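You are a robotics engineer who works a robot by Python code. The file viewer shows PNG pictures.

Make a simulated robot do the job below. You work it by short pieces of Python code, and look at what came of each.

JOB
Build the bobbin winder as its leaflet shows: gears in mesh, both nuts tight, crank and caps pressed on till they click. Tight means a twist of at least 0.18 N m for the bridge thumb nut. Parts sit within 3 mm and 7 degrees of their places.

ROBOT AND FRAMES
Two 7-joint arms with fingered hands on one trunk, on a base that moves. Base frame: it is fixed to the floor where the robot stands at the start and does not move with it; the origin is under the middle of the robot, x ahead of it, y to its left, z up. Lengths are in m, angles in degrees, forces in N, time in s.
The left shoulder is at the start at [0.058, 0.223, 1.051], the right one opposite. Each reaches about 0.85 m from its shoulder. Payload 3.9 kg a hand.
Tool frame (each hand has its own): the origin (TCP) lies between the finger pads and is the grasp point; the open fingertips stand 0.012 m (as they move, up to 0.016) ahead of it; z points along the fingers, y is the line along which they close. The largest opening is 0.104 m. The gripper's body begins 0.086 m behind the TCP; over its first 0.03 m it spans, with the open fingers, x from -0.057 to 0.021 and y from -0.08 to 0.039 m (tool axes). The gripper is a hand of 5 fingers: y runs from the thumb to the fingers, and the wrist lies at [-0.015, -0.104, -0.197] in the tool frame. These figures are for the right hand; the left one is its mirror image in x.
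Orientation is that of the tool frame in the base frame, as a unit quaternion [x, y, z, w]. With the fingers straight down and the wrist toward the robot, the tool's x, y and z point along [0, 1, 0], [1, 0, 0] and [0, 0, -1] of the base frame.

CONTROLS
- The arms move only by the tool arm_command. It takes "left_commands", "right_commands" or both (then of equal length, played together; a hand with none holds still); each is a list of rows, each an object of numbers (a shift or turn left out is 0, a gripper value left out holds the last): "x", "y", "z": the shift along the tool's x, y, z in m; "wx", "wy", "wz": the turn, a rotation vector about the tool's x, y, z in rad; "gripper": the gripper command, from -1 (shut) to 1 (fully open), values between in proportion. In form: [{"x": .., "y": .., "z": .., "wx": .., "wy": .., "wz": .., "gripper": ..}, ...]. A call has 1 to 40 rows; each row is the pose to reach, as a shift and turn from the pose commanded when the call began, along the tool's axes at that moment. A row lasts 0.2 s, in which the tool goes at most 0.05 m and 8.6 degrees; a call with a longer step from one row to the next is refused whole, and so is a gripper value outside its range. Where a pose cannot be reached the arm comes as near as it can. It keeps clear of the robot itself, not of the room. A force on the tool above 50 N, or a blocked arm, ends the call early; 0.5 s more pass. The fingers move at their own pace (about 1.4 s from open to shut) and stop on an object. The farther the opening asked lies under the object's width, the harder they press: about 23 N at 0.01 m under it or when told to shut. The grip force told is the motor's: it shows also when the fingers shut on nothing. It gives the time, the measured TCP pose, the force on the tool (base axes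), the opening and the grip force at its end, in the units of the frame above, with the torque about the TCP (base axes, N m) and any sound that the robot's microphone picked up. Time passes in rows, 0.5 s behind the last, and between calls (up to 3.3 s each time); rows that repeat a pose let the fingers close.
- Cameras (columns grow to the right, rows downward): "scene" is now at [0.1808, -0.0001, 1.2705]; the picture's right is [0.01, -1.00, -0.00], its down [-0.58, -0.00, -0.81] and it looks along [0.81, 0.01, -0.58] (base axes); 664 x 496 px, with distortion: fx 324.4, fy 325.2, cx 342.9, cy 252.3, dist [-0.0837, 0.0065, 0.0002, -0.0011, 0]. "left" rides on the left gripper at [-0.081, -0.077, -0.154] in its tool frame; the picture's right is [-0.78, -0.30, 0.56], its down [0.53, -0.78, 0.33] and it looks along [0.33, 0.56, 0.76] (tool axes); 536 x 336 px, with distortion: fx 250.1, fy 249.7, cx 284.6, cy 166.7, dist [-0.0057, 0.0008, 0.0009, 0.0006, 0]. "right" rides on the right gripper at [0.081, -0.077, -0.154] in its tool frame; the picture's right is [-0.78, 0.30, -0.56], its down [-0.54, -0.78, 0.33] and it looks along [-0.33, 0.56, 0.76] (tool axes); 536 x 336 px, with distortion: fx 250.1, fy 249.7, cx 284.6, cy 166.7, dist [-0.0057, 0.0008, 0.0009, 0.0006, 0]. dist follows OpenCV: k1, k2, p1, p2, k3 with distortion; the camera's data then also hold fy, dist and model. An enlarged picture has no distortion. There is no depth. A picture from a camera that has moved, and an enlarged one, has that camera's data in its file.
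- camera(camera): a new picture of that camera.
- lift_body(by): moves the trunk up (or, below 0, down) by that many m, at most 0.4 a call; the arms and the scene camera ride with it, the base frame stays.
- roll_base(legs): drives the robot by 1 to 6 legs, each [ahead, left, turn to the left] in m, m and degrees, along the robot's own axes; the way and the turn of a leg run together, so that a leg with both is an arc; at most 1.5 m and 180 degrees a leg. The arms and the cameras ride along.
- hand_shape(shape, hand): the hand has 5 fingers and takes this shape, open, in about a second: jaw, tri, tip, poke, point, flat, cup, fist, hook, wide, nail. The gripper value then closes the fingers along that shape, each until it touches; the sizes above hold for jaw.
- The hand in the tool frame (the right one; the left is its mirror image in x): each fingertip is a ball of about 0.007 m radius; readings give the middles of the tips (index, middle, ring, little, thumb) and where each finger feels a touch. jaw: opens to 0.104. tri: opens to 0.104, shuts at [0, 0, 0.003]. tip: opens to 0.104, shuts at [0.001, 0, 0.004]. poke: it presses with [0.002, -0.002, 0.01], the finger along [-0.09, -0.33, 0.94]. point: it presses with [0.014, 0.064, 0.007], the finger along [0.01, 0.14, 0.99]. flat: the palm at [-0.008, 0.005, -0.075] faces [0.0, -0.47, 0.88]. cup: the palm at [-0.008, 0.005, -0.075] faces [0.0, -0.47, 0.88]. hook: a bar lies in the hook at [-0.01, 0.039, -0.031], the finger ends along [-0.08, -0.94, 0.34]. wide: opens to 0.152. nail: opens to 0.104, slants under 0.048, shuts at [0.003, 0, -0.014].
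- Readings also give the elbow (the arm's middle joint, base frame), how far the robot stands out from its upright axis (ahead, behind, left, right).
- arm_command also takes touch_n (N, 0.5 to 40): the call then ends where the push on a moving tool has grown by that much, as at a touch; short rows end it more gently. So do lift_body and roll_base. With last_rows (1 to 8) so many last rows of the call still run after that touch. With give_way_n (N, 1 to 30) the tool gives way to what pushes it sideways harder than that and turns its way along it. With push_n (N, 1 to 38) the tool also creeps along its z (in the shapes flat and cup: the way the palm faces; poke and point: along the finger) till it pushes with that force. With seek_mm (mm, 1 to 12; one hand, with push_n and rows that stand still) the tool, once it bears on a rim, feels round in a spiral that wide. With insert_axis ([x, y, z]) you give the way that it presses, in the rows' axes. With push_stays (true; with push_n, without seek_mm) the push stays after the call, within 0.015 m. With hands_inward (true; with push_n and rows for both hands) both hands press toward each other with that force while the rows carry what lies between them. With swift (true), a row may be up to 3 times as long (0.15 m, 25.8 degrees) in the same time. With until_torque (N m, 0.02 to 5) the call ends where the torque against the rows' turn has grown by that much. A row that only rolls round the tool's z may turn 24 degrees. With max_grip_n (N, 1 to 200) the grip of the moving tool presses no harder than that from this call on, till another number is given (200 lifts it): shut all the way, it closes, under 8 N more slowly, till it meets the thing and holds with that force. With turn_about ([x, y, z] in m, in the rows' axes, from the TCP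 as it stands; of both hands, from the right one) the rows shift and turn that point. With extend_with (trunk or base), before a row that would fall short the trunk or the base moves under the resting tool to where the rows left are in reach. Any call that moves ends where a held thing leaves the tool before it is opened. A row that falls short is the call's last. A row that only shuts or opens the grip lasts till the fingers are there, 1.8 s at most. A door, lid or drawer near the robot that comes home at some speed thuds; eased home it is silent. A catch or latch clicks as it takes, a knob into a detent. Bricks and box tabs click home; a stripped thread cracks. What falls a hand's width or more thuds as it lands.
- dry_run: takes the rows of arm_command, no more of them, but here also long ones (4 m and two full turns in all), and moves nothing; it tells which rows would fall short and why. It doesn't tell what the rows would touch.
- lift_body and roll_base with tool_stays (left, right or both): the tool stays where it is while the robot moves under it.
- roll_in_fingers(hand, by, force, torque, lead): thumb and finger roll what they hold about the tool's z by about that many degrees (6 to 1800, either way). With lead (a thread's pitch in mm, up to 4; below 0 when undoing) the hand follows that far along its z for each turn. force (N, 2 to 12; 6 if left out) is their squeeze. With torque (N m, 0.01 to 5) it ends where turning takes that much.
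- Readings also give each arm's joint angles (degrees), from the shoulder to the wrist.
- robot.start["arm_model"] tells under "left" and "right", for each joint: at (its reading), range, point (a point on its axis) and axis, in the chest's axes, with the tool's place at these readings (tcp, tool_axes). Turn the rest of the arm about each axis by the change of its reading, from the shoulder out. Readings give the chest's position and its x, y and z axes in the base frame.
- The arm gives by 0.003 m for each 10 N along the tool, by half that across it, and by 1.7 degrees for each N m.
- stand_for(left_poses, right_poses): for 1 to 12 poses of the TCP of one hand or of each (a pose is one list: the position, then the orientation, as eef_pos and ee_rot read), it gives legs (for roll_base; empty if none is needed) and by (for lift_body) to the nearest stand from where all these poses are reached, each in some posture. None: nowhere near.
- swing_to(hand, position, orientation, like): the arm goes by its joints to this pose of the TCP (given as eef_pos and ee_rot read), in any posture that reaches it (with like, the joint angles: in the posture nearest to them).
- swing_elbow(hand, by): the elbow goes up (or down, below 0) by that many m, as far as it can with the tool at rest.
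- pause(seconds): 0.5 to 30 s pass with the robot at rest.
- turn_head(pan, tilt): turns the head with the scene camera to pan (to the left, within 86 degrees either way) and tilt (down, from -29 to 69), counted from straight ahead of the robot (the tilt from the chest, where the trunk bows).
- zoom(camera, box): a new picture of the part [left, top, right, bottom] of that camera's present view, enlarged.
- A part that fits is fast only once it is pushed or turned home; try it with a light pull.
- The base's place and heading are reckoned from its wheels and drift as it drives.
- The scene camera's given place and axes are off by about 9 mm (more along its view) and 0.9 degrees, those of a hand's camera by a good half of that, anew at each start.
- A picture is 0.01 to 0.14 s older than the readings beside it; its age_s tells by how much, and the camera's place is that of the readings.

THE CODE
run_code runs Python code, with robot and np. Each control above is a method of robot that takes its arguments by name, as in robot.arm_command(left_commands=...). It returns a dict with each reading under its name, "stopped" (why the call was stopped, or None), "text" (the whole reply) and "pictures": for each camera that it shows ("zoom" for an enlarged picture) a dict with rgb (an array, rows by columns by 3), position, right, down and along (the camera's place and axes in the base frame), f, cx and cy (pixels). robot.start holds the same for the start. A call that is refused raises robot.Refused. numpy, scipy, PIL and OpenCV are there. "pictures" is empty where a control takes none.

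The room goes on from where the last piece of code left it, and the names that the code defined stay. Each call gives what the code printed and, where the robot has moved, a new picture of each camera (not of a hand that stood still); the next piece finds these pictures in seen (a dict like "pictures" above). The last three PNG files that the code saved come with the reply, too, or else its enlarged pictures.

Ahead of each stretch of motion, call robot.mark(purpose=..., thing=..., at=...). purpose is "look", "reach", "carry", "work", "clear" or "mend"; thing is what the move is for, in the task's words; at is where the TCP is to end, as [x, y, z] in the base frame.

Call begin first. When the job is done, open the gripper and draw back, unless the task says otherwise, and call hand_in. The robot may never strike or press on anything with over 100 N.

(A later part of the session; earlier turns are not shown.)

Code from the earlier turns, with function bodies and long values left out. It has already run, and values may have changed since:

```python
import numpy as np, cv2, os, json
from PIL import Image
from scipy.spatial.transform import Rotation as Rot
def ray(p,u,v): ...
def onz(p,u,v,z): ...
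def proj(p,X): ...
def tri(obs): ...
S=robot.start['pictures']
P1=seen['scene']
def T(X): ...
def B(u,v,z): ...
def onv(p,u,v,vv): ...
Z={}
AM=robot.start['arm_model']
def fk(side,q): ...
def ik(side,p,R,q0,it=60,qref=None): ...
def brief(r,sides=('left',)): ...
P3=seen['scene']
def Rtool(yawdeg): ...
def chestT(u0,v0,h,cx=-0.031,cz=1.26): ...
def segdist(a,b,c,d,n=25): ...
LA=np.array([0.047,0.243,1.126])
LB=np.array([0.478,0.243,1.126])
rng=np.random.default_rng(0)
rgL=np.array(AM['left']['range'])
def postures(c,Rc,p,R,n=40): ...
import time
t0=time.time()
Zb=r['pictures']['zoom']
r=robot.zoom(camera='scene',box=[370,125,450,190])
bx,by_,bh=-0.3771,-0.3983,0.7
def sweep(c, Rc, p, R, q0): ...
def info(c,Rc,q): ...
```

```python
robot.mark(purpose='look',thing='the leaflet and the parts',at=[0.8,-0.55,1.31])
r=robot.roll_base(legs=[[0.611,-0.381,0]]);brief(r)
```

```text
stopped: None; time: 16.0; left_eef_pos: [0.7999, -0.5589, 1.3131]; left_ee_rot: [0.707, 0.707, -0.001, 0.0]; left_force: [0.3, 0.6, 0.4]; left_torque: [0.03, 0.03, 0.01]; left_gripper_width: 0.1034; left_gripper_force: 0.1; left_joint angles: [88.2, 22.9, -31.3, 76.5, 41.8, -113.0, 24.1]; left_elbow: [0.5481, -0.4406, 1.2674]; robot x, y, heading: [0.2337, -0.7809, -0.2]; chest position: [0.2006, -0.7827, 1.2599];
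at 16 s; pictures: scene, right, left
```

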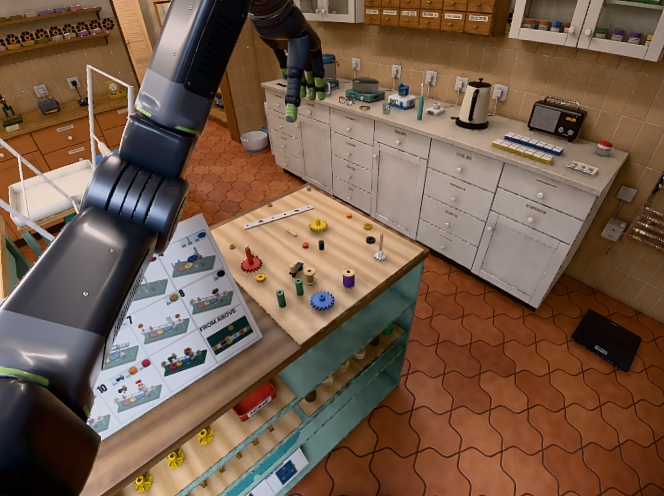

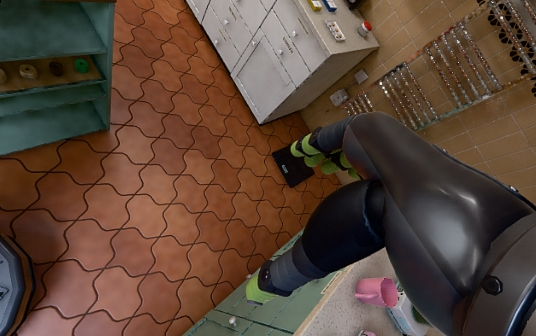

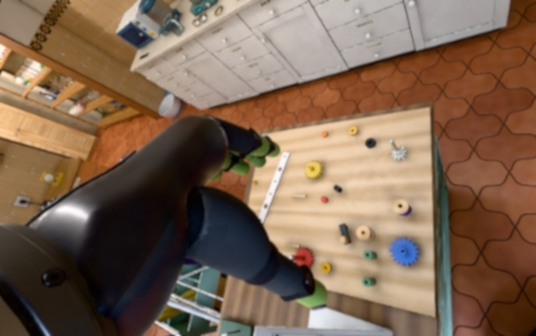

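```python
P4=seen['scene'];L4=seen['left']
def zoom(cam,box):
    return robot.zoom(camera=cam,box=[int(round(b)) for b in box])['pictures']['zoom']
Z['t1']=zoom('scene',[205,180,325,270])
Z['t2']=zoom('scene',[235,235,355,325])
Z['t3']=zoom('scene',[295,190,415,280])
```

```text
at 16 s; pictures: 032_zoom.png, 033_zoom.png, 034_zoom.png
```

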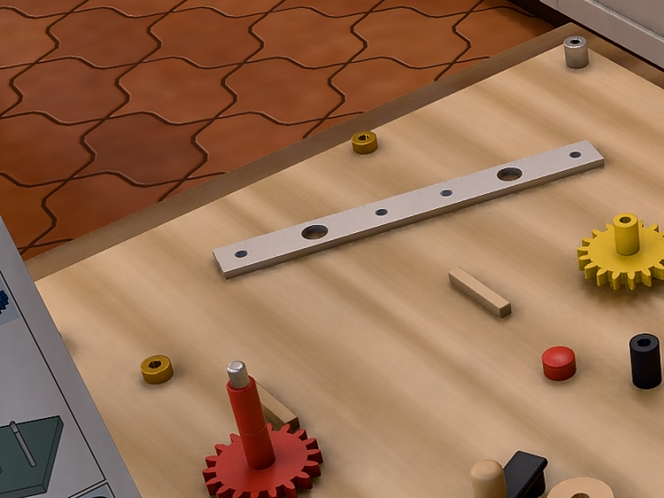

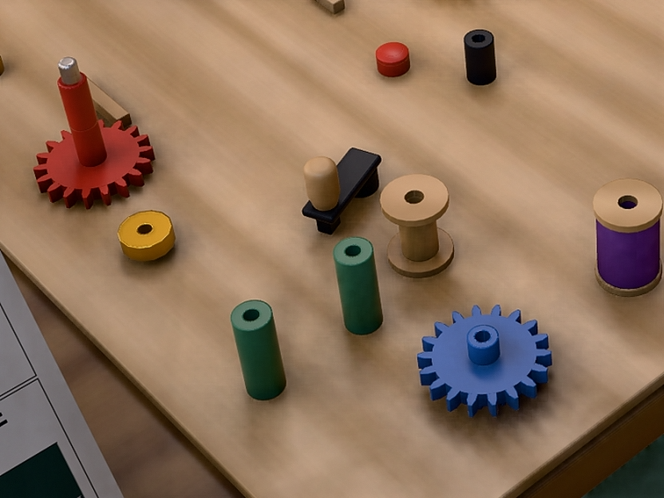

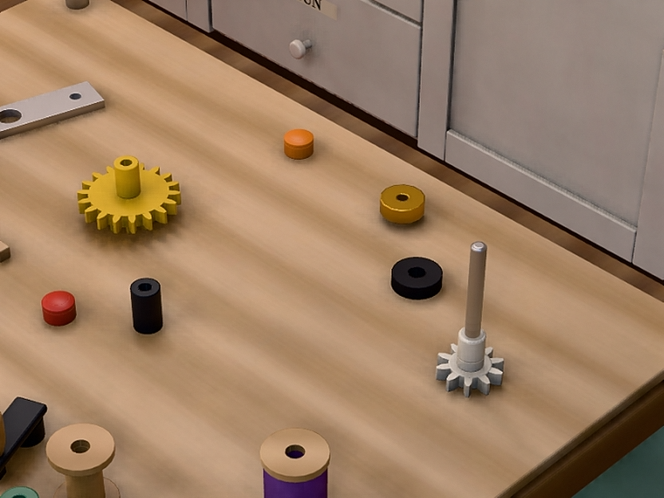

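```python
a=zoom('scene',[150,295,270,385])
a=zoom('scene',[85,335,205,425])
a=zoom('scene',[125,235,245,335])
```

```text
at 16 s; pictures: 035_zoom.png, 036_zoom.png, 037_zoom.png
```

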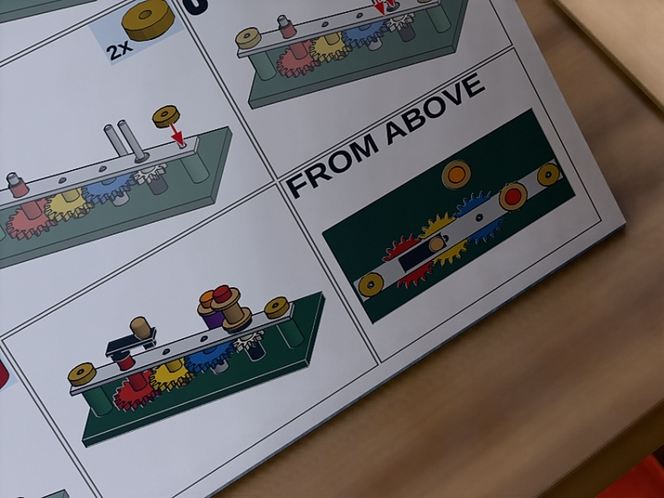

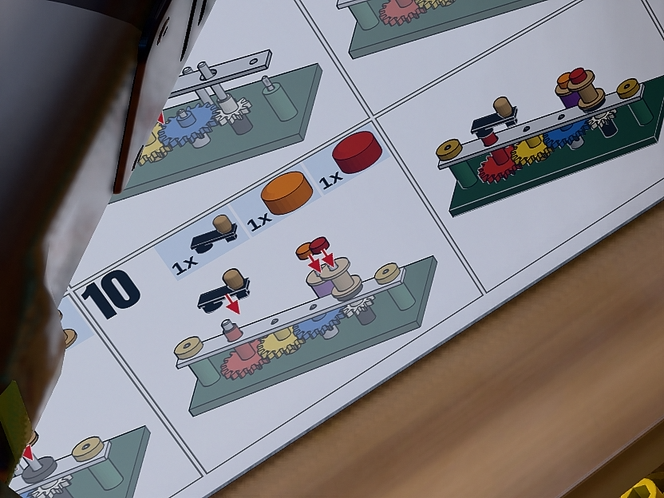

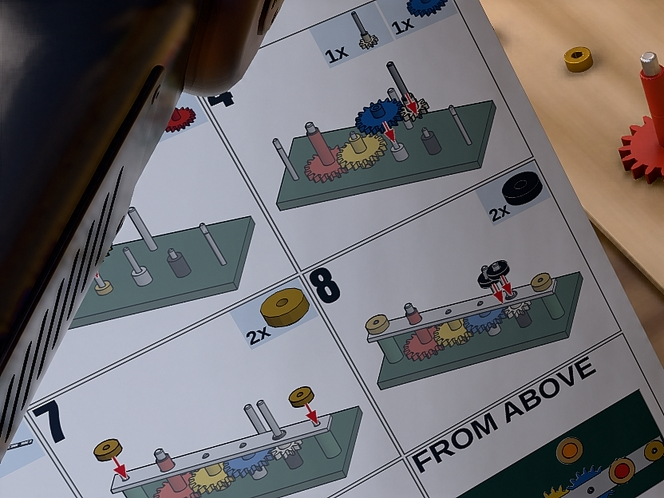

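```python
Z['l1']=zoom('left',[280,215,430,309])
Z['l2']=zoom('left',[280,120,430,214])
Z['l3']=zoom('left',[235,140,345,230])
```

```text
at 16 s; pictures: 038_zoom.png, 039_zoom.png, 040_zoom.png
```

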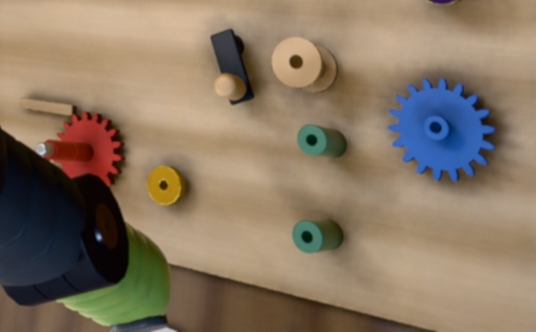

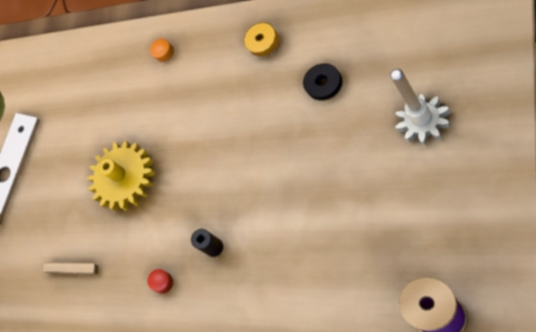

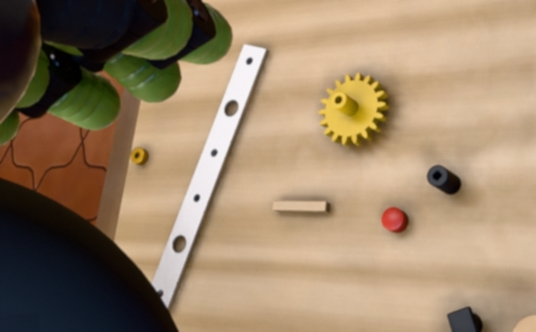

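```python
obs={
'green1':[('t2',251.5,315),('l1',307,236)],
'green2':[('t2',353,250),('l1',312,140)],
'wood':[('t2',413,197),('l1',296,61)],
'blue':[('t2',483,336.5),('l1',436,127)],
'nut1':[('t2',145,229),('l1',163.5,185)],
'redtop':[('t2',68.5,62),('l1',43,149)],
'knob':[('t2',320,165),('l1',226,86)],
'purple':[('t2',627,202),('l2',427,303)],
'black':[('t3',145.5,287),('l2',201,239)],
'redcap':[('t3',58,300),('l2',158,280)],
'yellow':[('t3',126,162),('l2',106,166)],
'orange':[('t3',298,137),('l2',160,48)],
'nut2':[('t3',402,197),('l2',259.5,37)],
'disc2':[('t3',416.5,272),('l2',321,80)],
'whitetop':[('t3',478,245),('l2',397,74)],
'brass2':[('t1',363,138),('l3',137,156)],
'bh6':[('t1',575,154.5),('l3',249,61)],
'bh5':[('t1',510,174),('l3',231,108)],
'bh4':[('t1',446,193),('l3',214,152.5)],
'bh3':[('t1',381,212),('l3',197,198)],
'bh2':[('t1',315,232),('l3',179.5,244)],
}
W0={}
for n,o in obs.items():
    X,e=tri([(Z[k],u,v) for k,u,v in o]);W0[n]=X;print(n,X,T(X),e)
for n,u,v in [('bh1',240.5,254),('bh2',315,232),('bh3',381,212),('bh4',446,193),('bh5',510,174),('bh6',575,154.5),('brass1',156,364),('grey',575.5,42),('brass2',363,138)]:
    print(n,T(onz(Z['t1'],u,v,0.875)))
print('table front edge',T(onz(P4,428,252,0.86)),T(onz(P4,100,443,0.86)),T(onz(P4,300,345,0.86)))
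```

```text
green1 [ 0.7751 -0.4756  0.9152] [0.5563 0.1372 0.9152] [0.0032, 0.0032]
green2 [ 0.8194 -0.5045  0.919 ] [0.6092 0.1369 0.919 ] [0.0037, 0.0037]
wood [ 0.8651 -0.5156  0.912 ] [0.6537 0.1523 0.912 ] [0.0036, 0.0036]
blue [ 0.8016 -0.5684  0.8998] [0.6288 0.0735 0.8998] [0.0047, 0.0047]
nut1 [ 0.8388 -0.3896  0.8845] [0.5634 0.244  0.8845] [0.0026, 0.0026]
redtop [ 0.8793 -0.3422  0.9444] [0.5718 0.3058 0.9444] [0.0013, 0.0013]
knob [ 0.8693 -0.4691  0.9174] [0.632  0.1936 0.9174] [0.0031, 0.0031]
purple [ 0.8766 -0.6127  0.9217] [0.7158 0.0767 0.9217] [0.0052, 0.0052]
black [ 0.9909 -0.5057  0.9075] [0.7541 0.2286 0.9075] [0.0042, 0.0042]
redcap [ 0.9876 -0.4588  0.8919] [0.7259 0.2663 0.8919] [0.0035, 0.0035]
yellow [ 1.076  -0.4681  0.9223] [0.8053 0.3063 0.9223] [0.0036, 0.0036]
orange [ 1.1566 -0.5437  0.8996] [0.914  0.2863 0.8996] [0.0048, 0.0048]
nut2 [ 1.112  -0.6134  0.8998] [0.9143 0.2035 0.8998] [0.0059, 0.0059]
disc2 [ 1.0571 -0.6328  0.8922] [0.8785 0.1575 0.8922] [0.0062, 0.0062]
whitetop [ 0.9911 -0.6717  0.965 ] [0.844  0.0891 0.965 ] [0.0062, 0.0062]
brass2 [ 1.161  -0.2675  0.8925] [0.7683 0.521  0.8925] [0.0019, 0.0019]
bh6 [ 1.1746 -0.4015  0.894 ] [0.8522 0.4156 0.894 ] [0.0034, 0.0034]
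bh5 [ 1.1463 -0.3701  0.8923] [0.8114 0.4268 0.8923] [0.0031, 0.0031]
bh4 [ 1.1204 -0.3396  0.8897] [0.7732 0.4384 0.8897] [0.0024, 0.0024]
bh3 [ 1.093  -0.3101  0.8886] [0.7342 0.4484 0.8886] [0.002, 0.002]
bh2 [ 1.0663 -0.2803  0.8868] [0.6955 0.459  0.8868] [0.0018, 0.0018]
bh1 [0.6595 0.4827 0.875 ]
bh2 [0.7038 0.4731 0.875 ]
bh3 [0.7447 0.4647 0.875 ]
bh4 [0.7858 0.4556 0.875 ]
bh5 [0.8276 0.4467 0.875 ]
bh6 [0.8716 0.4375 0.875 ]
brass1 [0.5738 0.4214 0.875 ]
grey [0.9612 0.554  0.875 ]
brass2 [0.7826 0.5449 0.875 ]
table front edge [0.9967 0.0242 0.86  ] [0.1222 0.0893 0.86  ] [0.5261 0.0203 0.86  ]
at 16 s; pictures: none, as the robot has not moved
```

```python
ze=zoom('scene',[90,380,240,492])
# min-norm prediction of the posture change seen in lift_body
qa=np.array([100.6,30.5,-38.3,87.2,54.4,-115.2,34.2]);qb=np.array([88.3,22.7,-31.5,76.3,41.7,-113.1,24.1])
pa,Ra,_,_=fk('left',qa);pb,Rb,_,_=fk('left',qb)
def jac(q):
    pc,Rc,pts,axs=fk('left',q);return np.vstack([np.cross(axs,pc-pts).T,axs.T]),pc,Rc
def track(q,p1,R1,n=10):
    p0,R0,_,_=fk('left',q);q=np.array(q,float);rv=Rot.from_matrix(R1@R0.T).as_rotvec()
    for s in np.linspace(0,1,n+1)[1:]:
        p=p0+(p1-p0)*s;R=Rot.from_rotvec(rv*s).as_matrix()@R0
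        for k in range(3):
            J,pc,Rc=jac(q);e=np.r_[p-pc,Rot.from_matrix(R@Rc.T).as_rotvec()]
            q+=np.degrees(J.T@np.linalg.solve(J@J.T+1e-6*np.eye(6),e))
    return q
print(track(qa,pb,Rb),qb)
def selfmotion(q,step=4,n=200):
    p,R,_,_=fk('left',q);out=[np.array(q)]
    for sg in (1,-1):
        qq=np.array(q,float);prev=None;L=[]
        for k in range(n):
            J,_,_=jac(qq);nv=np.linalg.svd(J)[2][-1]
            if prev is None: nv=nv*sg*np.sign(nv[2] if abs(nv[2])>1e-3 else 1)
            elif nv@prev<0: nv=-nv
            prev=nv;qq=track(qq+nv*step,p,R,1)
            if (qq<rgL[:,0]).any() or (qq>rgL[:,1]).any():break
            L.append(qq.copy())
        out=out+L if sg==1 else L[::-1]+out
    return out
for (u0,v0,h,q0s) in [(0.39,-0.32,10,[[0,105,-95,70,60,-20,80]]),(0.47,-0.31,33,[[130,60,135,68,-60,-20,-70]])]:
  c,Rc=chestT(u0,v0,h)
  print('stand',u0,v0,h,'shoulder',c+Rc@np.array([0.039,0.2243,0]))
  for yaw in ((90,120) if h==10 else (70,90)):
    p=np.array((0.22,0.485,0.89))
    q,e=ik('left',Rc.T@(p-c),Rc.T@Rtool(yaw),q0s[0],it=100)
    print(' yaw',yaw,e)
    for qq in selfmotion(q,5,60)[::5]: print('    ',qq.round(0),*info(c,Rc,qq))
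```

```text
[  92.8659   28.1541  -42.7473   76.3033   52.4295 -107.694    29.4634] [  88.3   22.7  -31.5   76.3   41.7 -113.1   24.1]
stand 0.39 -0.32 10 shoulder [ 0.3589 -0.0977  1.26  ]
 yaw 90 0.00017396915788999464
     [169. 145. -83.  73.  16. -73. -13.] 0.082 [0.27 0.1  1.01]
     [155. 145. -92.  73.  28. -68.  -0.] 0.073 [0.22 0.08 1.03]
     [ 140.  144. -101.   73.   39.  -61.   12.] 0.055 [0.17 0.08 1.06]
     [ 125.  140. -110.   73.   50.  -51.   23.] 0.029 [0.13 0.09 1.12]
     [ 110.  136. -117.   73.   60.  -41.   33.] 0.004 [0.12 0.1  1.18]
     [  95.  129. -123.   73.   68.  -29.   43.] 0.038 [0.12 0.13 1.23]
     [  78.  123. -127.   73.   75.  -17.   54.] 0.065 [0.15 0.15 1.28]
     [  62.  117. -128.   73.   75.   -6.   67.] 0.082 [0.19 0.18 1.31]
     [  55.  114. -127.   73.   62.   -3.   86.] 0.086 [0.2  0.18 1.32]
     [  53.  114. -126.   73.   45.   -2.  104.] 0.088 [0.21 0.19 1.32]
     [  52.  113. -126.   73.   28.   -1.  123.] 0.088 [0.21 0.19 1.32]
     [  51.  113. -126.   73.   10.   -1.  140.] 0.089 [0.21 0.19 1.32]
     [  51.  113. -126.   73.   -7.   -1.  158.] 0.089 [0.21 0.19 1.32]
 yaw 120 0.00013626939557430238
     [170. 145. -93.  75.  -3. -76.  26.] 0.084 [0.28 0.1  1.01]
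     [ 155.  143. -101.   75.    9.  -75.   40.] 0.073 [0.22 0.09 1.03]
     [ 140.  140. -109.   75.   22.  -72.   53.] 0.053 [0.17 0.1  1.07]
     [ 125.  136. -116.   75.   33.  -66.   65.] 0.022 [0.14 0.11 1.13]
     [ 109.  130. -121.   75.   44.  -57.   77.] 0.016 [0.13 0.13 1.19]
     [  92.  123. -124.   75.   53.  -48.   88.] 0.051 [0.15 0.15 1.24]
     [  74.  117. -124.   75.   61.  -38.   97.] 0.076 [0.18 0.17 1.29]
     [  54.  112. -119.   75.   66.  -29.  106.] 0.091 [0.21 0.19 1.31]
     [  34.  109. -111.   75.   70.  -21.  113.] 0.099 [0.25 0.2  1.33]
     [  14.  107. -100.   75.   71.  -14.  121.] 0.103 [0.28 0.21 1.33]
     [ -5. 107. -90.  75.  68.  -9. 131.] 0.104 [0.31 0.22 1.33]
     [-18. 107. -83.  75.  57.  -5. 147.] 0.105 [0.33 0.22 1.33]
     [-24. 107. -79.  75.  42.  -3. 165.] 0.105 [0.34 0.22 1.33]
stand 0.47 -0.31 33 shoulder [ 0.3545 -0.1175  1.26  ]
 yaw 70 0.0001760327165821217
     [-45.  68.  39.  59.  88. -39. -13.] 0.004 [0.13 0.1  1.17]
     [-31.  61.  44.  59.  73. -49. -15.] 0.024 [0.14 0.09 1.12]
     [-17.  54.  51.  59.  58. -58. -21.] 0.047 [0.17 0.09 1.08]
     [ -4.  48.  60.  59.  43. -67. -28.] 0.064 [0.21 0.09 1.05]
     [  9.  44.  69.  59.  28. -73. -37.] 0.072 [0.26 0.11 1.04]
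     [ 21.  41.  79.  59.  13. -77. -48.] 0.072 [0.3  0.12 1.04]
     [ 34.  40.  89.  59.  -3. -78. -59.] 0.063 [0.34 0.14 1.06]
     [ 47.  41.  99.  59. -18. -76. -69.] 0.039 [0.37 0.17 1.1 ]
     [ 60.  43. 109.  59. -33. -71. -79.] 0.002 [0.39 0.19 1.14]
     [ 73.  47. 119.  59. -48. -64. -88.] 0.04 [0.38 0.2  1.19]
     [ 86.  53. 127.  59. -63. -55. -95.] 0.072 [0.36 0.21 1.23]
     [  99.   59.  135.   59.  -78.  -45. -100.] 0.088 [0.33 0.21 1.27]
     [ 112.   66.  140.   59.  -94.  -35. -101.] 0.092 [0.29 0.2  1.29]
     [ 126.   72.  142.   59. -112.  -27.  -97.] 0.09 [0.25 0.19 1.3 ]
     [ 140.   77.  140.   59. -130.  -21.  -89.] 0.086 [0.22 0.18 1.3 ]
     [ 154.   80.  134.   59. -147.  -18.  -79.] 0.081 [0.2  0.17 1.29]
     [ 168.   82.  125.   59. -162.  -17.  -69.] 0.077 [0.19 0.17 1.29]
 yaw 90 0.0001337468331342968
     [-51.  69.  39.  67.  64. -38.  32.] 0.009 [0.13 0.1  1.18]
     [-35.  61.  41.  67.  54. -48.  23.] 0.022 [0.14 0.09 1.13]
     [-20.  53.  47.  67.  42. -57.  13.] 0.048 [0.16 0.08 1.08]
     [ -7.  46.  55.  67.  30. -65.   1.] 0.066 [0.21 0.08 1.04]
     [  6.  40.  64.  67.  17. -69. -11.] 0.076 [0.26 0.09 1.02]
     [ 20.  36.  74.  67.   4. -72. -23.] 0.078 [0.32 0.11 1.02]
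     [ 33.  34.  84.  67.  -9. -71. -36.] 0.071 [0.37 0.13 1.04]
     [ 46.  34.  95.  67. -22. -68. -48.] 0.052 [0.4  0.15 1.08]
     [ 60.  36. 105.  67. -35. -62. -60.] 0.014 [0.42 0.17 1.13]
     [ 73.  40. 115.  67. -47. -54. -71.] 0.032 [0.42 0.19 1.18]
     [ 87.  46. 124.  67. -58. -44. -81.] 0.068 [0.4  0.21 1.24]
     [100.  53. 133.  67. -69. -33. -89.] 0.086 [0.36 0.21 1.28]
     [115.  61. 139.  67. -81. -21. -96.] 0.092 [0.31 0.2  1.31]
     [130.  69. 141.  67. -94. -11. -98.] 0.09 [0.26 0.19 1.32]
     [ 140.   73.  140.   67. -113.   -5.  -88.] 0.086 [0.24 0.18 1.32]
     [ 144.   74.  139.   67. -132.   -3.  -72.] 0.085 [0.23 0.18 1.31]
     [ 147.   75.  138.   67. -150.   -2.  -55.] 0.084 [0.22 0.18 1.31]
at 16 s; pictures: 041_zoom.png
```

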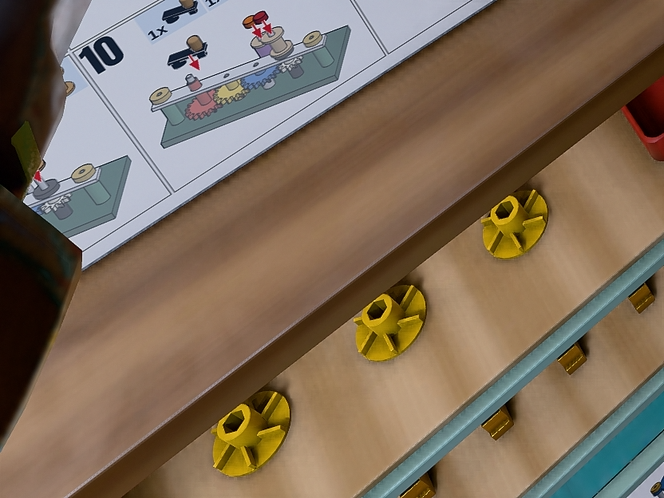

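```python
for z in (0.85,0.86,0.87):
    print(z,T(onz(ze,72,496,z)),T(onz(ze,400,241,z)),T(onz(ze,663,36,z)), T(onz(L4,441,300,z)),T(onz(L4,432,106,z)))
print('leaflet TR',[(T(X),e) for X,e in [tri([(P4,201,213),(P3,424,125),(S['scene'],541,128),(P1,60,37)])]])
print('leaflet BR',[(T(X),e) for X,e in [tri([(P4,263,336),(P3,450,212),(S['right'],265,95)])]])
print('robot',T([0.2337,-0.7809,0]))
def draw(p,X,name,col=(255,0,0),scale=1):
    im=p['rgb'].copy()
    if scale!=1: im=cv2.resize(im,None,fx=scale,fy=scale,interpolation=cv2.INTER_CUBIC)
    for u,v in proj(p,X):
        cv2.circle(im,(int(round((u+.5)*scale-.5)),int(round((v+.5)*scale-.5))),1,col,-1)
    Image.fromarray(im).save(name)
```

```text
0.85 [0.101  0.0052 0.85  ] [0.2368 0.0113 0.85  ] [0.3791 0.0179 0.85  ] [0.548  0.0156 0.85  ] [0.9785 0.0315 0.85  ]
0.86 [ 0.1045 -0.0005  0.86  ] [0.2381 0.0055 0.86  ] [0.3781 0.012  0.86  ] [0.5489 0.0149 0.86  ] [0.9724 0.0306 0.86  ]
0.87 [ 0.108  -0.0062  0.87  ] [ 0.2395 -0.0003  0.87  ] [0.3772 0.0061 0.87  ] [0.5498 0.0142 0.87  ] [0.9663 0.0296 0.87  ]
leaflet TR [(array([0.4714, 0.239 , 1.1256]), [0.0019, 0.0072, 0.0054, 0.011])]
leaflet BR [(array([0.4696, 0.0866, 0.8694]), [0.0054, 0.013, 0.0176])]
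robot [ 0.2662 -0.4125  0.    ]
at 16 s; pictures: none, as the robot has not moved
```

```python
O=B(0,-0.002,0);TA=-30.95
U=np.array([np.cos(np.radians(TA)),np.sin(np.radians(TA)),0]);V=np.array([-U[1],U[0],0])
RT=np.stack([U,V,[0,0,1]],1)
print('robot now',T([0.2337,-0.7809,0]),-0.2-TA)
print('leaflet TR',T(onz(P4,201,213,1.126)),'BR',T(onz(P4,263,336,0.865)))
for n,u,v in [('brass1',156,364),('grey',575.5,42),('brass2',363,138)]:
    print(n,T(onz(Z['t1'],u,v,0.877)))
LEAF=np.array([[0.045,0.09,0.862],[0.48,0.09,0.862],[0.045,0.245,1.128]])
def leafdist(P):
    a=LEAF[0];e1=LEAF[1]-a;e2=LEAF[2]-a
    s=np.clip((P-a)@e1/(e1@e1),0,1);t=np.clip((P-a)@e2/(e2@e2),0,1)
    return np.linalg.norm(P-(a+s[:,None]*e1+t[:,None]*e2),axis=1)
def body(c,Rc,q):
    p,R,pts,_=fk('left',q);p=Rc@p+c;R=Rc@R;pts=pts@Rc.T+c
    L=lambda a,b,n=10:a+(b-a)*np.linspace(0,1,n)[:,None]
    return dict(upper=(L(pts[1],pts[3]),0.06),fore=(np.vstack([L(pts[3],pts[4],4),L(pts[4],pts[5])]),0.048),
      hand=(L(pts[5],p+R@np.array([0.018,-0.015,-0.07])),0.05),cam=(np.array([p+R@np.array([-0.081,-0.077,-0.154])]),0.035),
      fing=(np.array([p+R@np.array(x) for x in [(0,0,0),(0,-0.055,0),(0,0.06,0),(0.045,0.06,-0.02)]]),0.012)),p,R,pts
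def clear(c,Rc,q):
    b,p,R,pts=body(c,Rc,q)
    return {k:round(float(leafdist(P).min()-r),3) for k,(P,r) in b.items()}
def swingcheck(c,Rc,q0,q1,n=15,show=False):
    m=9
    for s in np.linspace(0,1,n):
        q=np.array(q0)+(np.array(q1)-q0)*s;cl=clear(c,Rc,q);b,p,R,pts=body(c,Rc,q);m=min(m,min(cl.values()))
        if show: print('  ',round(s,2),p.round(3),'tilt',round(np.degrees(np.arccos(-R[2,2]))),'elbow',pts[3].round(2),min(cl.values()),min(cl,key=cl.get))
    return m
c,Rc=chestT(0.39,-0.32,10)
qnow=np.array([88.2,22.9,-31.3,76.5,41.8,-113.0,24.1])
for p,yaw,q0 in [((0.72,0.22,1.06),70,[100,60,-100,70,70,-60,60]),((0.58,0.40,0.98),105,[-30,110,-60,70,70,-30,100]),((0.58,0.40,0.865),105,[-30,110,-60,70,70,-30,100]),((0.58,0.40,0.865),105,[100,70,-130,70,70,-30,100])]:
    q,e=ik('left',Rc.T@(np.array(p)-c),Rc.T@Rtool(yaw),q0,it=100)
    print(p,yaw,e)
    for qq in selfmotion(q,5,60)[::5]: print('    ',qq.round(0),body(c,Rc,qq)[3][3].round(2),min(clear(c,Rc,qq).values()))
```

```text
robot now [ 0.2531 -0.4186  0.    ] 30.75
leaflet TR [0.4766 0.2226 1.126 ] BR [0.4789 0.0787 0.865 ]
brass1 [0.5859 0.4026 0.877 ]
grey [0.976  0.5225 0.877 ]
brass2 [0.7977 0.519  0.877 ]
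(0.72, 0.22, 1.06) 70 0.00011717692106720603
     [ 137.   72. -147.  113.   61.  -80.  101.] [0.39 0.22 1.33] 0.136
     [ 123.   76. -128.  113.   57.  -85.   98.] [0.39 0.23 1.3 ] 0.113
     [ 107.   78. -110.  113.   55.  -89.   95.] [0.39 0.23 1.28] 0.091
     [ 91.  79. -91. 113.  53. -92.  93.] [0.38 0.23 1.26] 0.073
     [ 74.  79. -73. 113.  51. -94.  91.] [0.39 0.23 1.24] 0.056
     [ 58.  77. -54. 113.  48. -97.  88.] [0.39 0.23 1.22] 0.036
     [  44.   73.  -36.  113.   44. -102.   84.] [0.39 0.22 1.19] 0.009
     [  32.   65.  -19.  113.   37. -108.   77.] [0.4  0.21 1.15] -0.018
     [  27.   54.   -6.  113.   25. -114.   66.] [0.42 0.18 1.1 ] -0.02
(0.58, 0.4, 0.98) 105 1.394397870139613e-05
     [-49. 147. -37.  93. 108. -18. 117.] [0.54 0.13 1.42] 0.079
     [-41. 137. -30.  93.  92. -30. 122.] [0.48 0.16 1.42] 0.079
     [-32. 125. -23.  93.  81. -45. 121.] [0.42 0.19 1.4 ] 0.079
     [-22. 112. -18.  93.  70. -59. 116.] [0.37 0.21 1.36] 0.069
     [ -9. 100. -18.  93.  61. -71. 110.] [0.33 0.23 1.31] 0.054
     [ 10.  95. -30.  93.  56. -77. 106.] [0.32 0.23 1.28] 0.045
     [ 29.  93. -47.  93.  54. -79. 105.] [0.31 0.23 1.27] 0.041
     [ 47.  93. -64.  93.  53. -80. 104.] [0.31 0.23 1.26] 0.04
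     [ 65.  92. -81.  93.  53. -81. 104.] [0.31 0.23 1.26] 0.038
     [ 83.  92. -98.  93.  52. -81. 103.] [0.31 0.23 1.26] 0.037
     [ 101.   93. -115.   93.   52.  -82.  103.] [0.31 0.23 1.25] 0.036
     [ 119.   93. -132.   93.   51.  -83.  102.] [0.31 0.23 1.25] 0.033
(0.58, 0.4, 0.865) 105 2.67117342581504e-05
     [-66. 133. -18.  83.  80. -26. 140.] [0.52 0.18 1.33] 0.05
     [-62. 121.  -6.  83.  71. -39. 134.] [0.46 0.21 1.32] 0.03
     [-62. 109.   9.  83.  63. -51. 127.] [0.41 0.22 1.29] 0.01
(0.58, 0.4, 0.865) 105 0.0001801431364840755
     [ 102.   80. -144.   83.   55.  -60.  120.] [0.37 0.23 1.26] -0.008
     [  87.   83. -125.   83.   52.  -63.  118.] [0.36 0.23 1.25] -0.013
     [  71.   84. -106.   83.   51.  -65.  116.] [0.35 0.23 1.24] -0.016
     [ 54.  84. -88.  83.  49. -66. 115.] [0.35 0.23 1.23] -0.018
     [ 38.  83. -69.  83.  48. -68. 113.] [0.34 0.23 1.22] -0.019
     [ 22.  82. -50.  83.  46. -70. 111.] [0.34 0.23 1.21] -0.022
     [  7.  79. -31.  83.  42. -72. 108.] [0.33 0.22 1.19] -0.027
     [ -4.  73. -12.  83.  36. -77. 102.] [0.32 0.21 1.16] -0.041
     [ -6.  62.   3.  83.  25. -83.  92.] [0.31 0.19 1.11] -0.043
     [ -3.  50.  15.  83.  13. -87.  80.] [0.32 0.15 1.05] -0.041
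     [  3.  39.  25.  83.  -1. -89.  67.] [0.35 0.12 1.01] -0.047
     [ 10.  28.  36.  83. -14. -87.  54.] [0.4  0.08 0.99] -0.044
     [ 19.  19.  47.  83. -27. -82.  41.] [0.45 0.04 0.98] -0.012
at 16 s; pictures: none, as the robot has not moved
```

```python
LAST={'r':r}
def state():
    return LAST['r']
def base_T(r):
    x,y,h=r['robot x, y, heading'];p=T([x,y,0]);return p[0],p[1],h-TA
def leg_to(cur,u,v,h):
    d=np.array([u-cur[0],v-cur[1]]);th=h-cur[2];a=np.radians(-(cur[2]+th/2))
    k=1 if abs(th)<1e-3 else np.radians(th/2)/np.sin(np.radians(th/2))
    d=k*np.array([[np.cos(a),-np.sin(a)],[np.sin(a),np.cos(a)]])@d
    return [round(float(d[0]),4),round(float(d[1]),4),round(float(th),2)]
cur=(0.2531,-0.4186,30.75)
legs=[leg_to(cur,0.40,-0.395,15),leg_to((0.40,-0.395,15),0.74,-0.335,15)]
print(legs)
robot.mark(purpose='reach',thing='brass spacer',at=list(B(1.23,0.02,1.31)))
r=robot.roll_base(legs=legs);brief(r);LAST['r']=r
print(base_T(r), r['stands out'])
```

```text
[[0.145, -0.0355, -15.75], [0.3439, -0.03, 0.0]]
stopped: None; time: 19.9; left_eef_pos: [1.3011, -0.9021, 1.3112]; left_ee_rot: [0.796, 0.605, -0.001, -0.003]; left_force: [-0.1, -0.2, -0.2]; left_torque: [0.0, 0.0, 0.03]; left_gripper_width: 0.1036; left_gripper_force: 0.0; left_joint angles: [88.3, 22.7, -31.4, 76.4, 41.7, -113.0, 24.1]; left_elbow: [1.0881, -0.7137, 1.2691]; robot x, y, heading: [0.6898, -0.9611, -15.4]; chest position: [0.6636, -0.9545, 1.2591]; 
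(np.float64(0.7369620151358431), np.float64(-0.3386198058219826), 15.549999999999999) [0.649, 0.315, 0.415, 0.613]
at 20 s; pictures: scene, right, left
```

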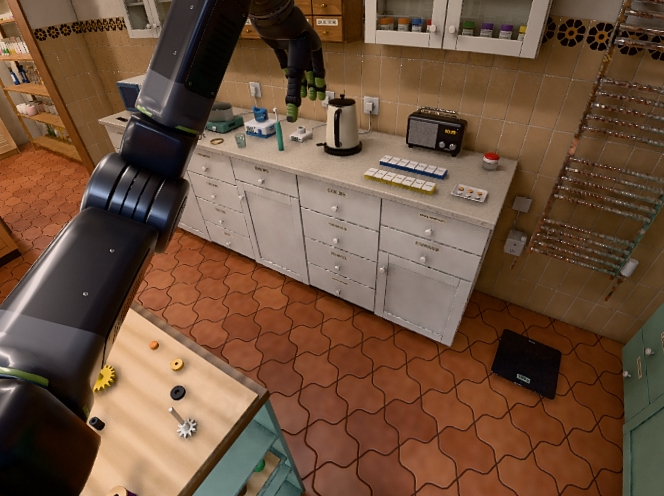

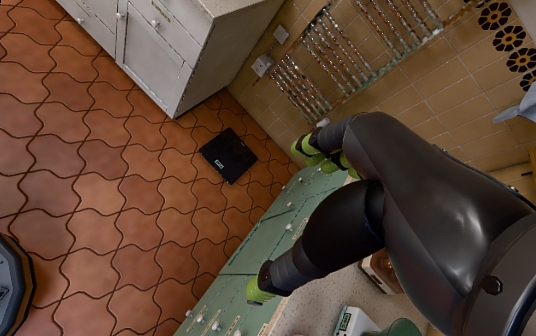

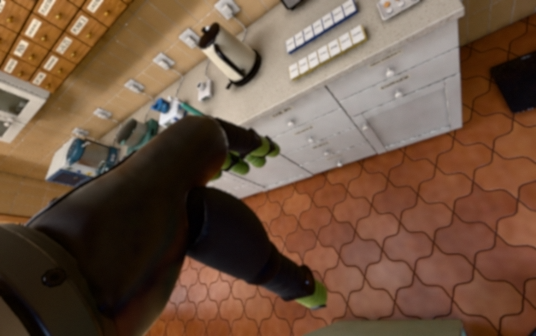

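```python
def pose(r=None,side='left'):
    r=r or state();return np.array(r[f'{side}_eef_pos']),Rot.from_quat(r[f'{side}_ee_rot']).as_matrix()
def chest(r=None):
    r=r or state();return T(r['chest position']),RT.T@np.array(r['chest axes']).T
def poseT(r=None):
    p,R=pose(r);return T(p),RT.T@R
def yawof(R): return np.degrees(np.arctan2(R[1,1],R[0,1]))
def rep(r=None):
    r=r or state();p,R=poseT(r)
    print('stop',r['stopped'],'| t',r['time'],'| p',p.round(4),'yaw %.1f'%yawof(R),'tiltvec',np.degrees(R[:2,2]).round(2),'| F',(RT.T@r['left_force']).round(1),'Tq',(RT.T@r['left_torque']).round(3),'| w',r['left_gripper_width'],'gf',r['left_gripper_force'])
    c,Rc=chest(r);print('   q',r['left_joint angles'],'elbow',T(r['left_elbow']).round(3),'clear',min(clear(c,Rc,r['left_joint angles']).values()),'chest',c.round(3))
KNOWN=set(robot.start.keys())
def extra(r):
    ex={k:v for k,v in r.items() if k not in KNOWN and k not in('pictures',)}
    if ex: print('   extra',ex)
def do(f,**kw):
    r=getattr(robot,f)(**kw);LAST['r']=r;rep(r);extra(r);return r
from scipy.interpolate import CubicSpline, PchipInterpolator
def path(way,step=0.04,astep=7.5,ease=True,start=None,nmin=2):
    """way: list of (pos in table frame, yaw or R). Gives a list of (p,R) on a smooth curve."""
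    p0,R0=start or poseT()
    Ps=[p0]+[np.array(w[0],float) for w in way]
    Rs=[R0]+[(Rtool(w[1]) if np.isscalar(w[1]) else w[1]) for w in way]
    seg=[max(np.linalg.norm(Ps[i+1]-Ps[i])/step,np.degrees(Rot.from_matrix(Rs[i+1]@Rs[i].T).magnitude())/astep,1e-3) for i in range(len(way))]
    s=np.r_[0,np.cumsum(seg)]
    rv=[np.zeros(3)]
    for i in range(len(way)): rv.append(rv[-1]+Rot.from_matrix(Rs[i+1]@Rs[i].T).as_rotvec())
    f=PchipInterpolator(s,np.array(Ps)) if len(way)>1 else (lambda x:Ps[0]+(Ps[1]-Ps[0])*x/s[1])
    def Rat(x):
        i=min(np.searchsorted(s,x,side='right')-1,len(way)-1)
        return Rot.from_rotvec((rv[i+1]-rv[i])*(x-s[i])/seg[i]).as_matrix()@Rs[i]
    n=max(nmin,int(np.ceil(s[-1]))+(2 if ease and s[-1]>2 else 0))
    while True:
        w=np.ones(n)
        if ease and n>4: w[0]=0.5;w[-1]=0.35;w[-2]=0.7
        xs=np.cumsum(w)/w.sum()*s[-1]
        out=[(np.array(f(x)),Rat(x)) for x in xs]
        pp=[(p0,R0)]+out
        if all(np.linalg.norm(pp[i+1][0]-pp[i][0])<0.048 and Rot.from_matrix(pp[i+1][1]@pp[i][1].T).magnitude()<np.radians(8.3) for i in range(n)): return out
        n+=1
def rows_of(pl,grip=None,start=None):
    p0,R0=start or poseT();rows=[]
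    for i,(p,R) in enumerate(pl):
        d=R0.T@(p-p0);w=Rot.from_matrix(R0.T@R).as_rotvec()
        row=dict(zip(('x','y','z','wx','wy','wz'),[round(float(a),5) for a in np.r_[d,w]]))
        if grip is not None: row['gripper']=float(grip)
        rows.append(row)
    return rows
def go(way,grip=None,step=0.04,astep=7.5,hold=0,nmin=2,**kw):
    pl=path(way,step,astep,nmin=nmin);pl=pl+[pl[-1]]*hold
    return do('arm_command',left_commands=rows_of(pl,grip),**kw)
def predict(pl,q=None):
    c,Rc=chest();q=np.array(state()['left_joint angles'] if q is None else q,float);m=9
    for p,R in pl:
        q=track(q,Rc.T@(p-c),Rc.T@R,3);m=min(m,min(clear(c,Rc,q).values()))
    return q.round(1),m,body(c,Rc,q)[3][3].round(3)
def gval(w): return float(np.clip(2*w/0.104-1,-1,1))
rep()
Z['jawtips1']=zoom('left',[200,105,300,190]);Z['jawtips2']=zoom('left',[260,255,350,320]);JAW=state()
pl=path([((0.86,0.30,1.06),60)]);print(len(pl),predict(pl))
c,Rc=chest()
for qq in selfmotion(predict(pl)[0],5,40)[::6]: print('    ',qq.round(0),body(c,Rc,qq)[3][3].round(2),min(clear(c,Rc,qq).values()))
print(robot.dry_run(left_commands=rows_of(pl))['text'])
```

```text
stop None | t 19.9 | p [1.2309 0.0264 1.3112] yaw 15.4 tiltvec [-0.36  0.02] | F [ 0.  -0.2 -0.2] Tq [0.   0.   0.03] | w 0.1036 gf 0.0
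   q [88.3, 22.7, -31.4, 76.4, 41.7, -113.0, 24.1] elbow [0.951 0.078 1.269] clear 0.375 chest [ 0.711 -0.346  1.259]
16 (array([  -8.3,   46.3,   49.7,  119.4,   35.6, -104.3,   24.5]), 0.084, array([0.605, 0.113, 1.045]))
     [  13.   32.   51.  119.   17. -114.    3.] [0.71 0.08 1.  ] 0.181
     [  -3.   43.   49.  119.   31. -107.   19.] [0.63 0.11 1.03] 0.105
     [-21.  53.  52. 119.  43. -97.  33.] [0.56 0.13 1.08] 0.056
     [-43.  61.  61. 119.  51. -86.  44.] [0.52 0.14 1.15] 0.049
     [-66.  65.  74. 119.  56. -76.  51.] [0.5  0.15 1.21] 0.068
every row is in reach
left fingertips at the last pose, as now bent (base frame): [[1.176, -0.452, 1.057], [1.169, -0.436, 1.056], [1.162, -0.421, 1.06], [1.152, -0.409, 1.079], [1.071, -0.503, 1.058]]
at 20 s; pictures: scene, 044_zoom.png, 045_zoom.png
```

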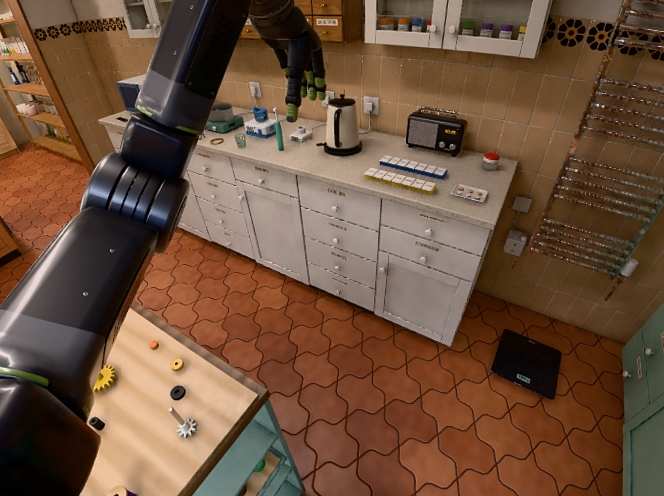

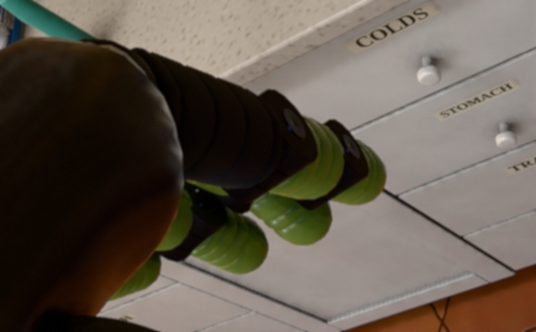

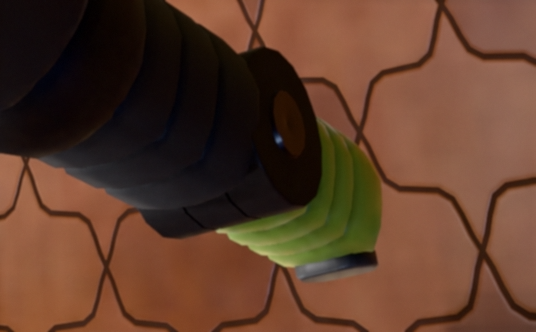

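```python
c,Rc=chest()
def solve(p,yaw,q0,cR=None):
    c,Rc=cR or chest();R=Rtool(yaw) if np.isscalar(yaw) else yaw
    return ik('left',Rc.T@(np.array(p)-c),Rc.T@R,q0,it=150)
def family(p,yaw,q0,cR=None,k=5):
    c,Rc=cR or chest();q,e=solve(p,yaw,q0,cR);print(p,yaw,'err',round(e,4))
    if e<1e-3:
        for qq in selfmotion(q,5,60)[::k]: print('    ',qq.round(0),body(c,Rc,qq)[3][3].round(2),min(clear(c,Rc,qq).values()))
family((0.84,0.33,1.05),65,[-30,120,-40,100,70,-50,70])
family((0.79,0.50,0.96),95,[-30,110,-40,60,70,-50,70])
family((0.79,0.52,0.86),95,[-30,100,-40,50,70,-50,70])
```

```text
(0.84, 0.33, 1.05) 65 err 0.0001
     [ 169.  134. -128.  115.   34. -101.   24.] [0.6  0.11 1.05] 0.078
     [ 153.  126. -124.  115.   43.  -92.   35.] [0.55 0.13 1.1 ] 0.049
     [ 135.  120. -117.  115.   50.  -83.   44.] [0.52 0.14 1.15] 0.051
     [ 115.  116. -107.  115.   54.  -75.   51.] [0.5  0.14 1.2 ] 0.068
     [ 96. 114. -96. 115.  58. -68.  56.] [0.5  0.14 1.25] 0.096
     [ 76. 114. -84. 115.  60. -60.  61.] [0.5  0.15 1.29] 0.132
     [ 56. 116. -72. 115.  63. -52.  66.] [0.51 0.14 1.34] 0.173
     [ 37. 120. -62. 115.  64. -42.  73.] [0.53 0.14 1.39] 0.211
     [ 19. 126. -55. 115.  64. -31.  82.] [0.57 0.13 1.43] 0.247
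     [  4. 133. -52. 115.  58. -20.  96.] [0.62 0.12 1.47] 0.27
     [ -4. 138. -52. 115.  46. -13. 114.] [0.66 0.11 1.49] 0.273
     [ -9. 141. -52. 115.  31. -10. 132.] [0.68 0.11 1.5 ] 0.273
     [-12. 143. -53. 115.  14.  -9. 151.] [0.7 0.1 1.5] 0.273
     [-15. 144. -53. 115.  -2.  -9. 169.] [0.71 0.1  1.5 ] 0.273
(0.79, 0.5, 0.96) 95 err 0.0
     [ 169.  119. -144.   72.   29.  -75.   47.] [0.6  0.16 1.11] 0.076
     [ 154.  110. -146.   72.   41.  -68.   58.] [0.58 0.17 1.16] 0.066
     [ 135.  103. -141.   72.   50.  -61.   65.] [0.57 0.18 1.21] 0.077
     [ 115.   99. -129.   72.   55.  -57.   69.] [0.58 0.19 1.23] 0.094
     [  95.   97. -114.   72.   59.  -54.   71.] [0.58 0.19 1.25] 0.107
     [ 76.  97. -98.  72.  61. -52.  73.] [0.58 0.19 1.26] 0.118
     [ 57.  97. -83.  72.  63. -50.  74.] [0.59 0.19 1.27] 0.128
     [ 38.  97. -67.  72.  65. -48.  76.] [0.59 0.19 1.28] 0.139
     [ 18.  99. -52.  72.  68. -44.  78.] [0.6  0.19 1.3 ] 0.154
     [ -2. 102. -40.  72.  74. -39.  80.] [0.62 0.2  1.32] 0.18
     [-20. 109. -34.  72.  83. -30.  83.] [0.65 0.2  1.34] 0.221
     [-35. 118. -36.  72.  97. -19.  84.] [0.7  0.19 1.37] 0.254
     [-44. 124. -39.  72. 116. -12.  75.] [0.74 0.18 1.37] 0.272
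     [-48. 127. -41.  72. 135.  -8.  61.] [0.76 0.18 1.37] 0.278
     [-51. 128. -42.  72. 154.  -7.  45.] [0.77 0.18 1.37] 0.281
(0.79, 0.52, 0.86) 95 err 0.0001
     [  93.   80. -147.   54.   78.  -28.   80.] [0.67 0.21 1.25] 0.165
     [  79.   82. -127.   54.   73.  -31.   78.] [0.66 0.21 1.24] 0.151
     [  64.   83. -108.   54.   70.  -33.   77.] [0.65 0.2  1.23] 0.141
     [ 48.  84. -88.  54.  68. -35.  76.] [0.64 0.2  1.22] 0.133
     [ 32.  83. -69.  54.  65. -37.  75.] [0.64 0.2  1.22] 0.126
     [ 17.  82. -50.  54.  62. -39.  73.] [0.63 0.2  1.21] 0.117
     [  4.  80. -30.  54.  57. -42.  70.] [0.62 0.19 1.19] 0.106
     [ -5.  74. -10.  54.  50. -47.  65.] [0.62 0.19 1.17] 0.094
     [ -5.  66.   8.  54.  38. -53.  57.] [0.62 0.17 1.13] 0.091
     [ -0.  57.  22.  54.  25. -59.  46.] [0.63 0.15 1.09] 0.103
     [  8.  49.  36.  54.  12. -62.  35.] [0.66 0.14 1.06] 0.132
     [ 17.  42.  49.  54.  -2. -63.  24.] [0.7  0.12 1.04] 0.172
     [ 27.  37.  62.  54. -16. -61.  12.] [0.75 0.11 1.04] 0.219
     [ 37.  33.  76.  54. -29. -57.   1.] [0.8  0.11 1.05] 0.263
     [ 48.  32.  89.  54. -43. -51.  -9.] [0.83 0.12 1.08] 0.29
     [ 60.  33. 103.  54. -56. -43. -18.] [0.86 0.13 1.12] 0.298
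     [ 70.  36. 116.  54. -69. -34. -26.] [0.86 0.14 1.17] 0.299
     [ 80.  41. 129.  54. -83. -25. -30.] [0.85 0.16 1.21] 0.296
     [  88.   47.  141.   54. -101.  -16.  -30.] [0.83 0.18 1.24] 0.29
at 20 s; pictures: none, as the robot has not moved
```

```python
def swing(p,yaw,q0,check=True,minclear=0.02):
    c,Rc=chest();R=Rtool(yaw) if np.isscalar(yaw) else yaw
    q,e=solve(p,R,q0);assert e<1e-3,e
    m=swingcheck(c,Rc,state()['left_joint angles'],q,show=check);assert m>minclear,m
    return do('swing_to',hand='left',position=[float(a) for a in B(*p)],orientation=[float(a) for a in Rot.from_matrix(RT@R).as_quat()],like=[float(a) for a in q])
robot.mark(purpose='reach',thing='brass spacer',at=list(B(0.79,0.52,0.87)))
r=do('hand_shape',shape='nail',hand='left');print(r['left_fingertips'])
r=swing((0.84,0.33,1.05),65,[37,120,-62,115,64,-42,73])
print(r['text'])
```

```text
stop None | t 20.9 | p [1.2292 0.0261 1.312 ] yaw 15.4 tiltvec [-0.36  0.02] | F [ 0.1 -0.7  0.3] Tq [ 0.007  0.027 -0.03 ] | w 0.0978 gf 0.1
   q [88.3, 22.8, -31.4, 76.4, 41.7, -113.0, 24.1] elbow [0.951 0.078 1.269] clear 0.373 chest [ 0.71  -0.345  1.259]
[[-0.0004, 0.058, 0.0011], [0.0087, -0.0033, -0.0461], [0.0252, -0.0077, -0.0509], [0.0361, -0.008, -0.0548], [0.0008, -0.0584, 0.0016]]
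   0.0 [1.228 0.029 1.312] tilt 0 elbow [0.95 0.08 1.27] 0.373 upper
   0.07 [1.226 0.073 1.284] tilt 2 elbow [0.93 0.11 1.25] 0.365 upper
   0.14 [1.218 0.115 1.254] tilt 3 elbow [0.9  0.13 1.23] 0.35 upper
   0.21 [1.205 0.154 1.225] tilt 4 elbow [0.86 0.16 1.22] 0.327 upper
   0.29 [1.187 0.19  1.197] tilt 5 elbow [0.83 0.17 1.21] 0.298 upper
   0.36 [1.163 0.221 1.169] tilt 5 elbow [0.79 0.19 1.21] 0.264 upper
   0.43 [1.136 0.249 1.144] tilt 6 elbow [0.75 0.2  1.21] 0.228 upper
   0.5 [1.105 0.273 1.12 ] tilt 5 elbow [0.71 0.21 1.22] 0.193 upper
   0.57 [1.071 0.293 1.099] tilt 5 elbow [0.68 0.21 1.23] 0.164 upper
   0.64 [1.034 0.308 1.081] tilt 5 elbow [0.64 0.21 1.25] 0.144 upper
   0.71 [0.996 0.32  1.067] tilt 4 elbow [0.61 0.2  1.27] 0.136 upper
   0.79 [0.956 0.327 1.057] tilt 3 elbow [0.58 0.19 1.29] 0.141 upper
   0.86 [0.917 0.331 1.05 ] tilt 2 elbow [0.56 0.18 1.32] 0.16 upper
   0.93 [0.878 0.332 1.048] tilt 1 elbow [0.54 0.16 1.35] 0.188 upper
code21:27: RuntimeWarning: invalid value encountered in arccos
  if show: print('  ',round(s,2),p.round(3),'tilt',round(np.degrees(np.arccos(-R[2,2]))),'elbow',pts[3].round(2),min(cl.values()),min(cl,key=cl.get))
Traceback (most recent call last):
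  File "code25", line 9, in <module>
    r=swing((0.84,0.33,1.05),65,[37,120,-62,115,64,-42,73])
  File "code25", line 5, in swing
    m=swingcheck(c,Rc,state()['left_joint angles'],q,show=check);assert m>minclear,m
  File "code21", line 27, in swingcheck
    if show: print('  ',round(s,2),p.round(3),'tilt',round(np.degrees(np.arccos(-R[2,2]))),'elbow',pts[3].round(2),min(cl.values()),min(cl,key=cl.get))
                                                     ~~~~~^^^^^^^^^^^^^^^^^^^^^^^^^^^^^^^^
ValueError: cannot convert float NaN to integer
at 21 s; pictures: scene, left
```

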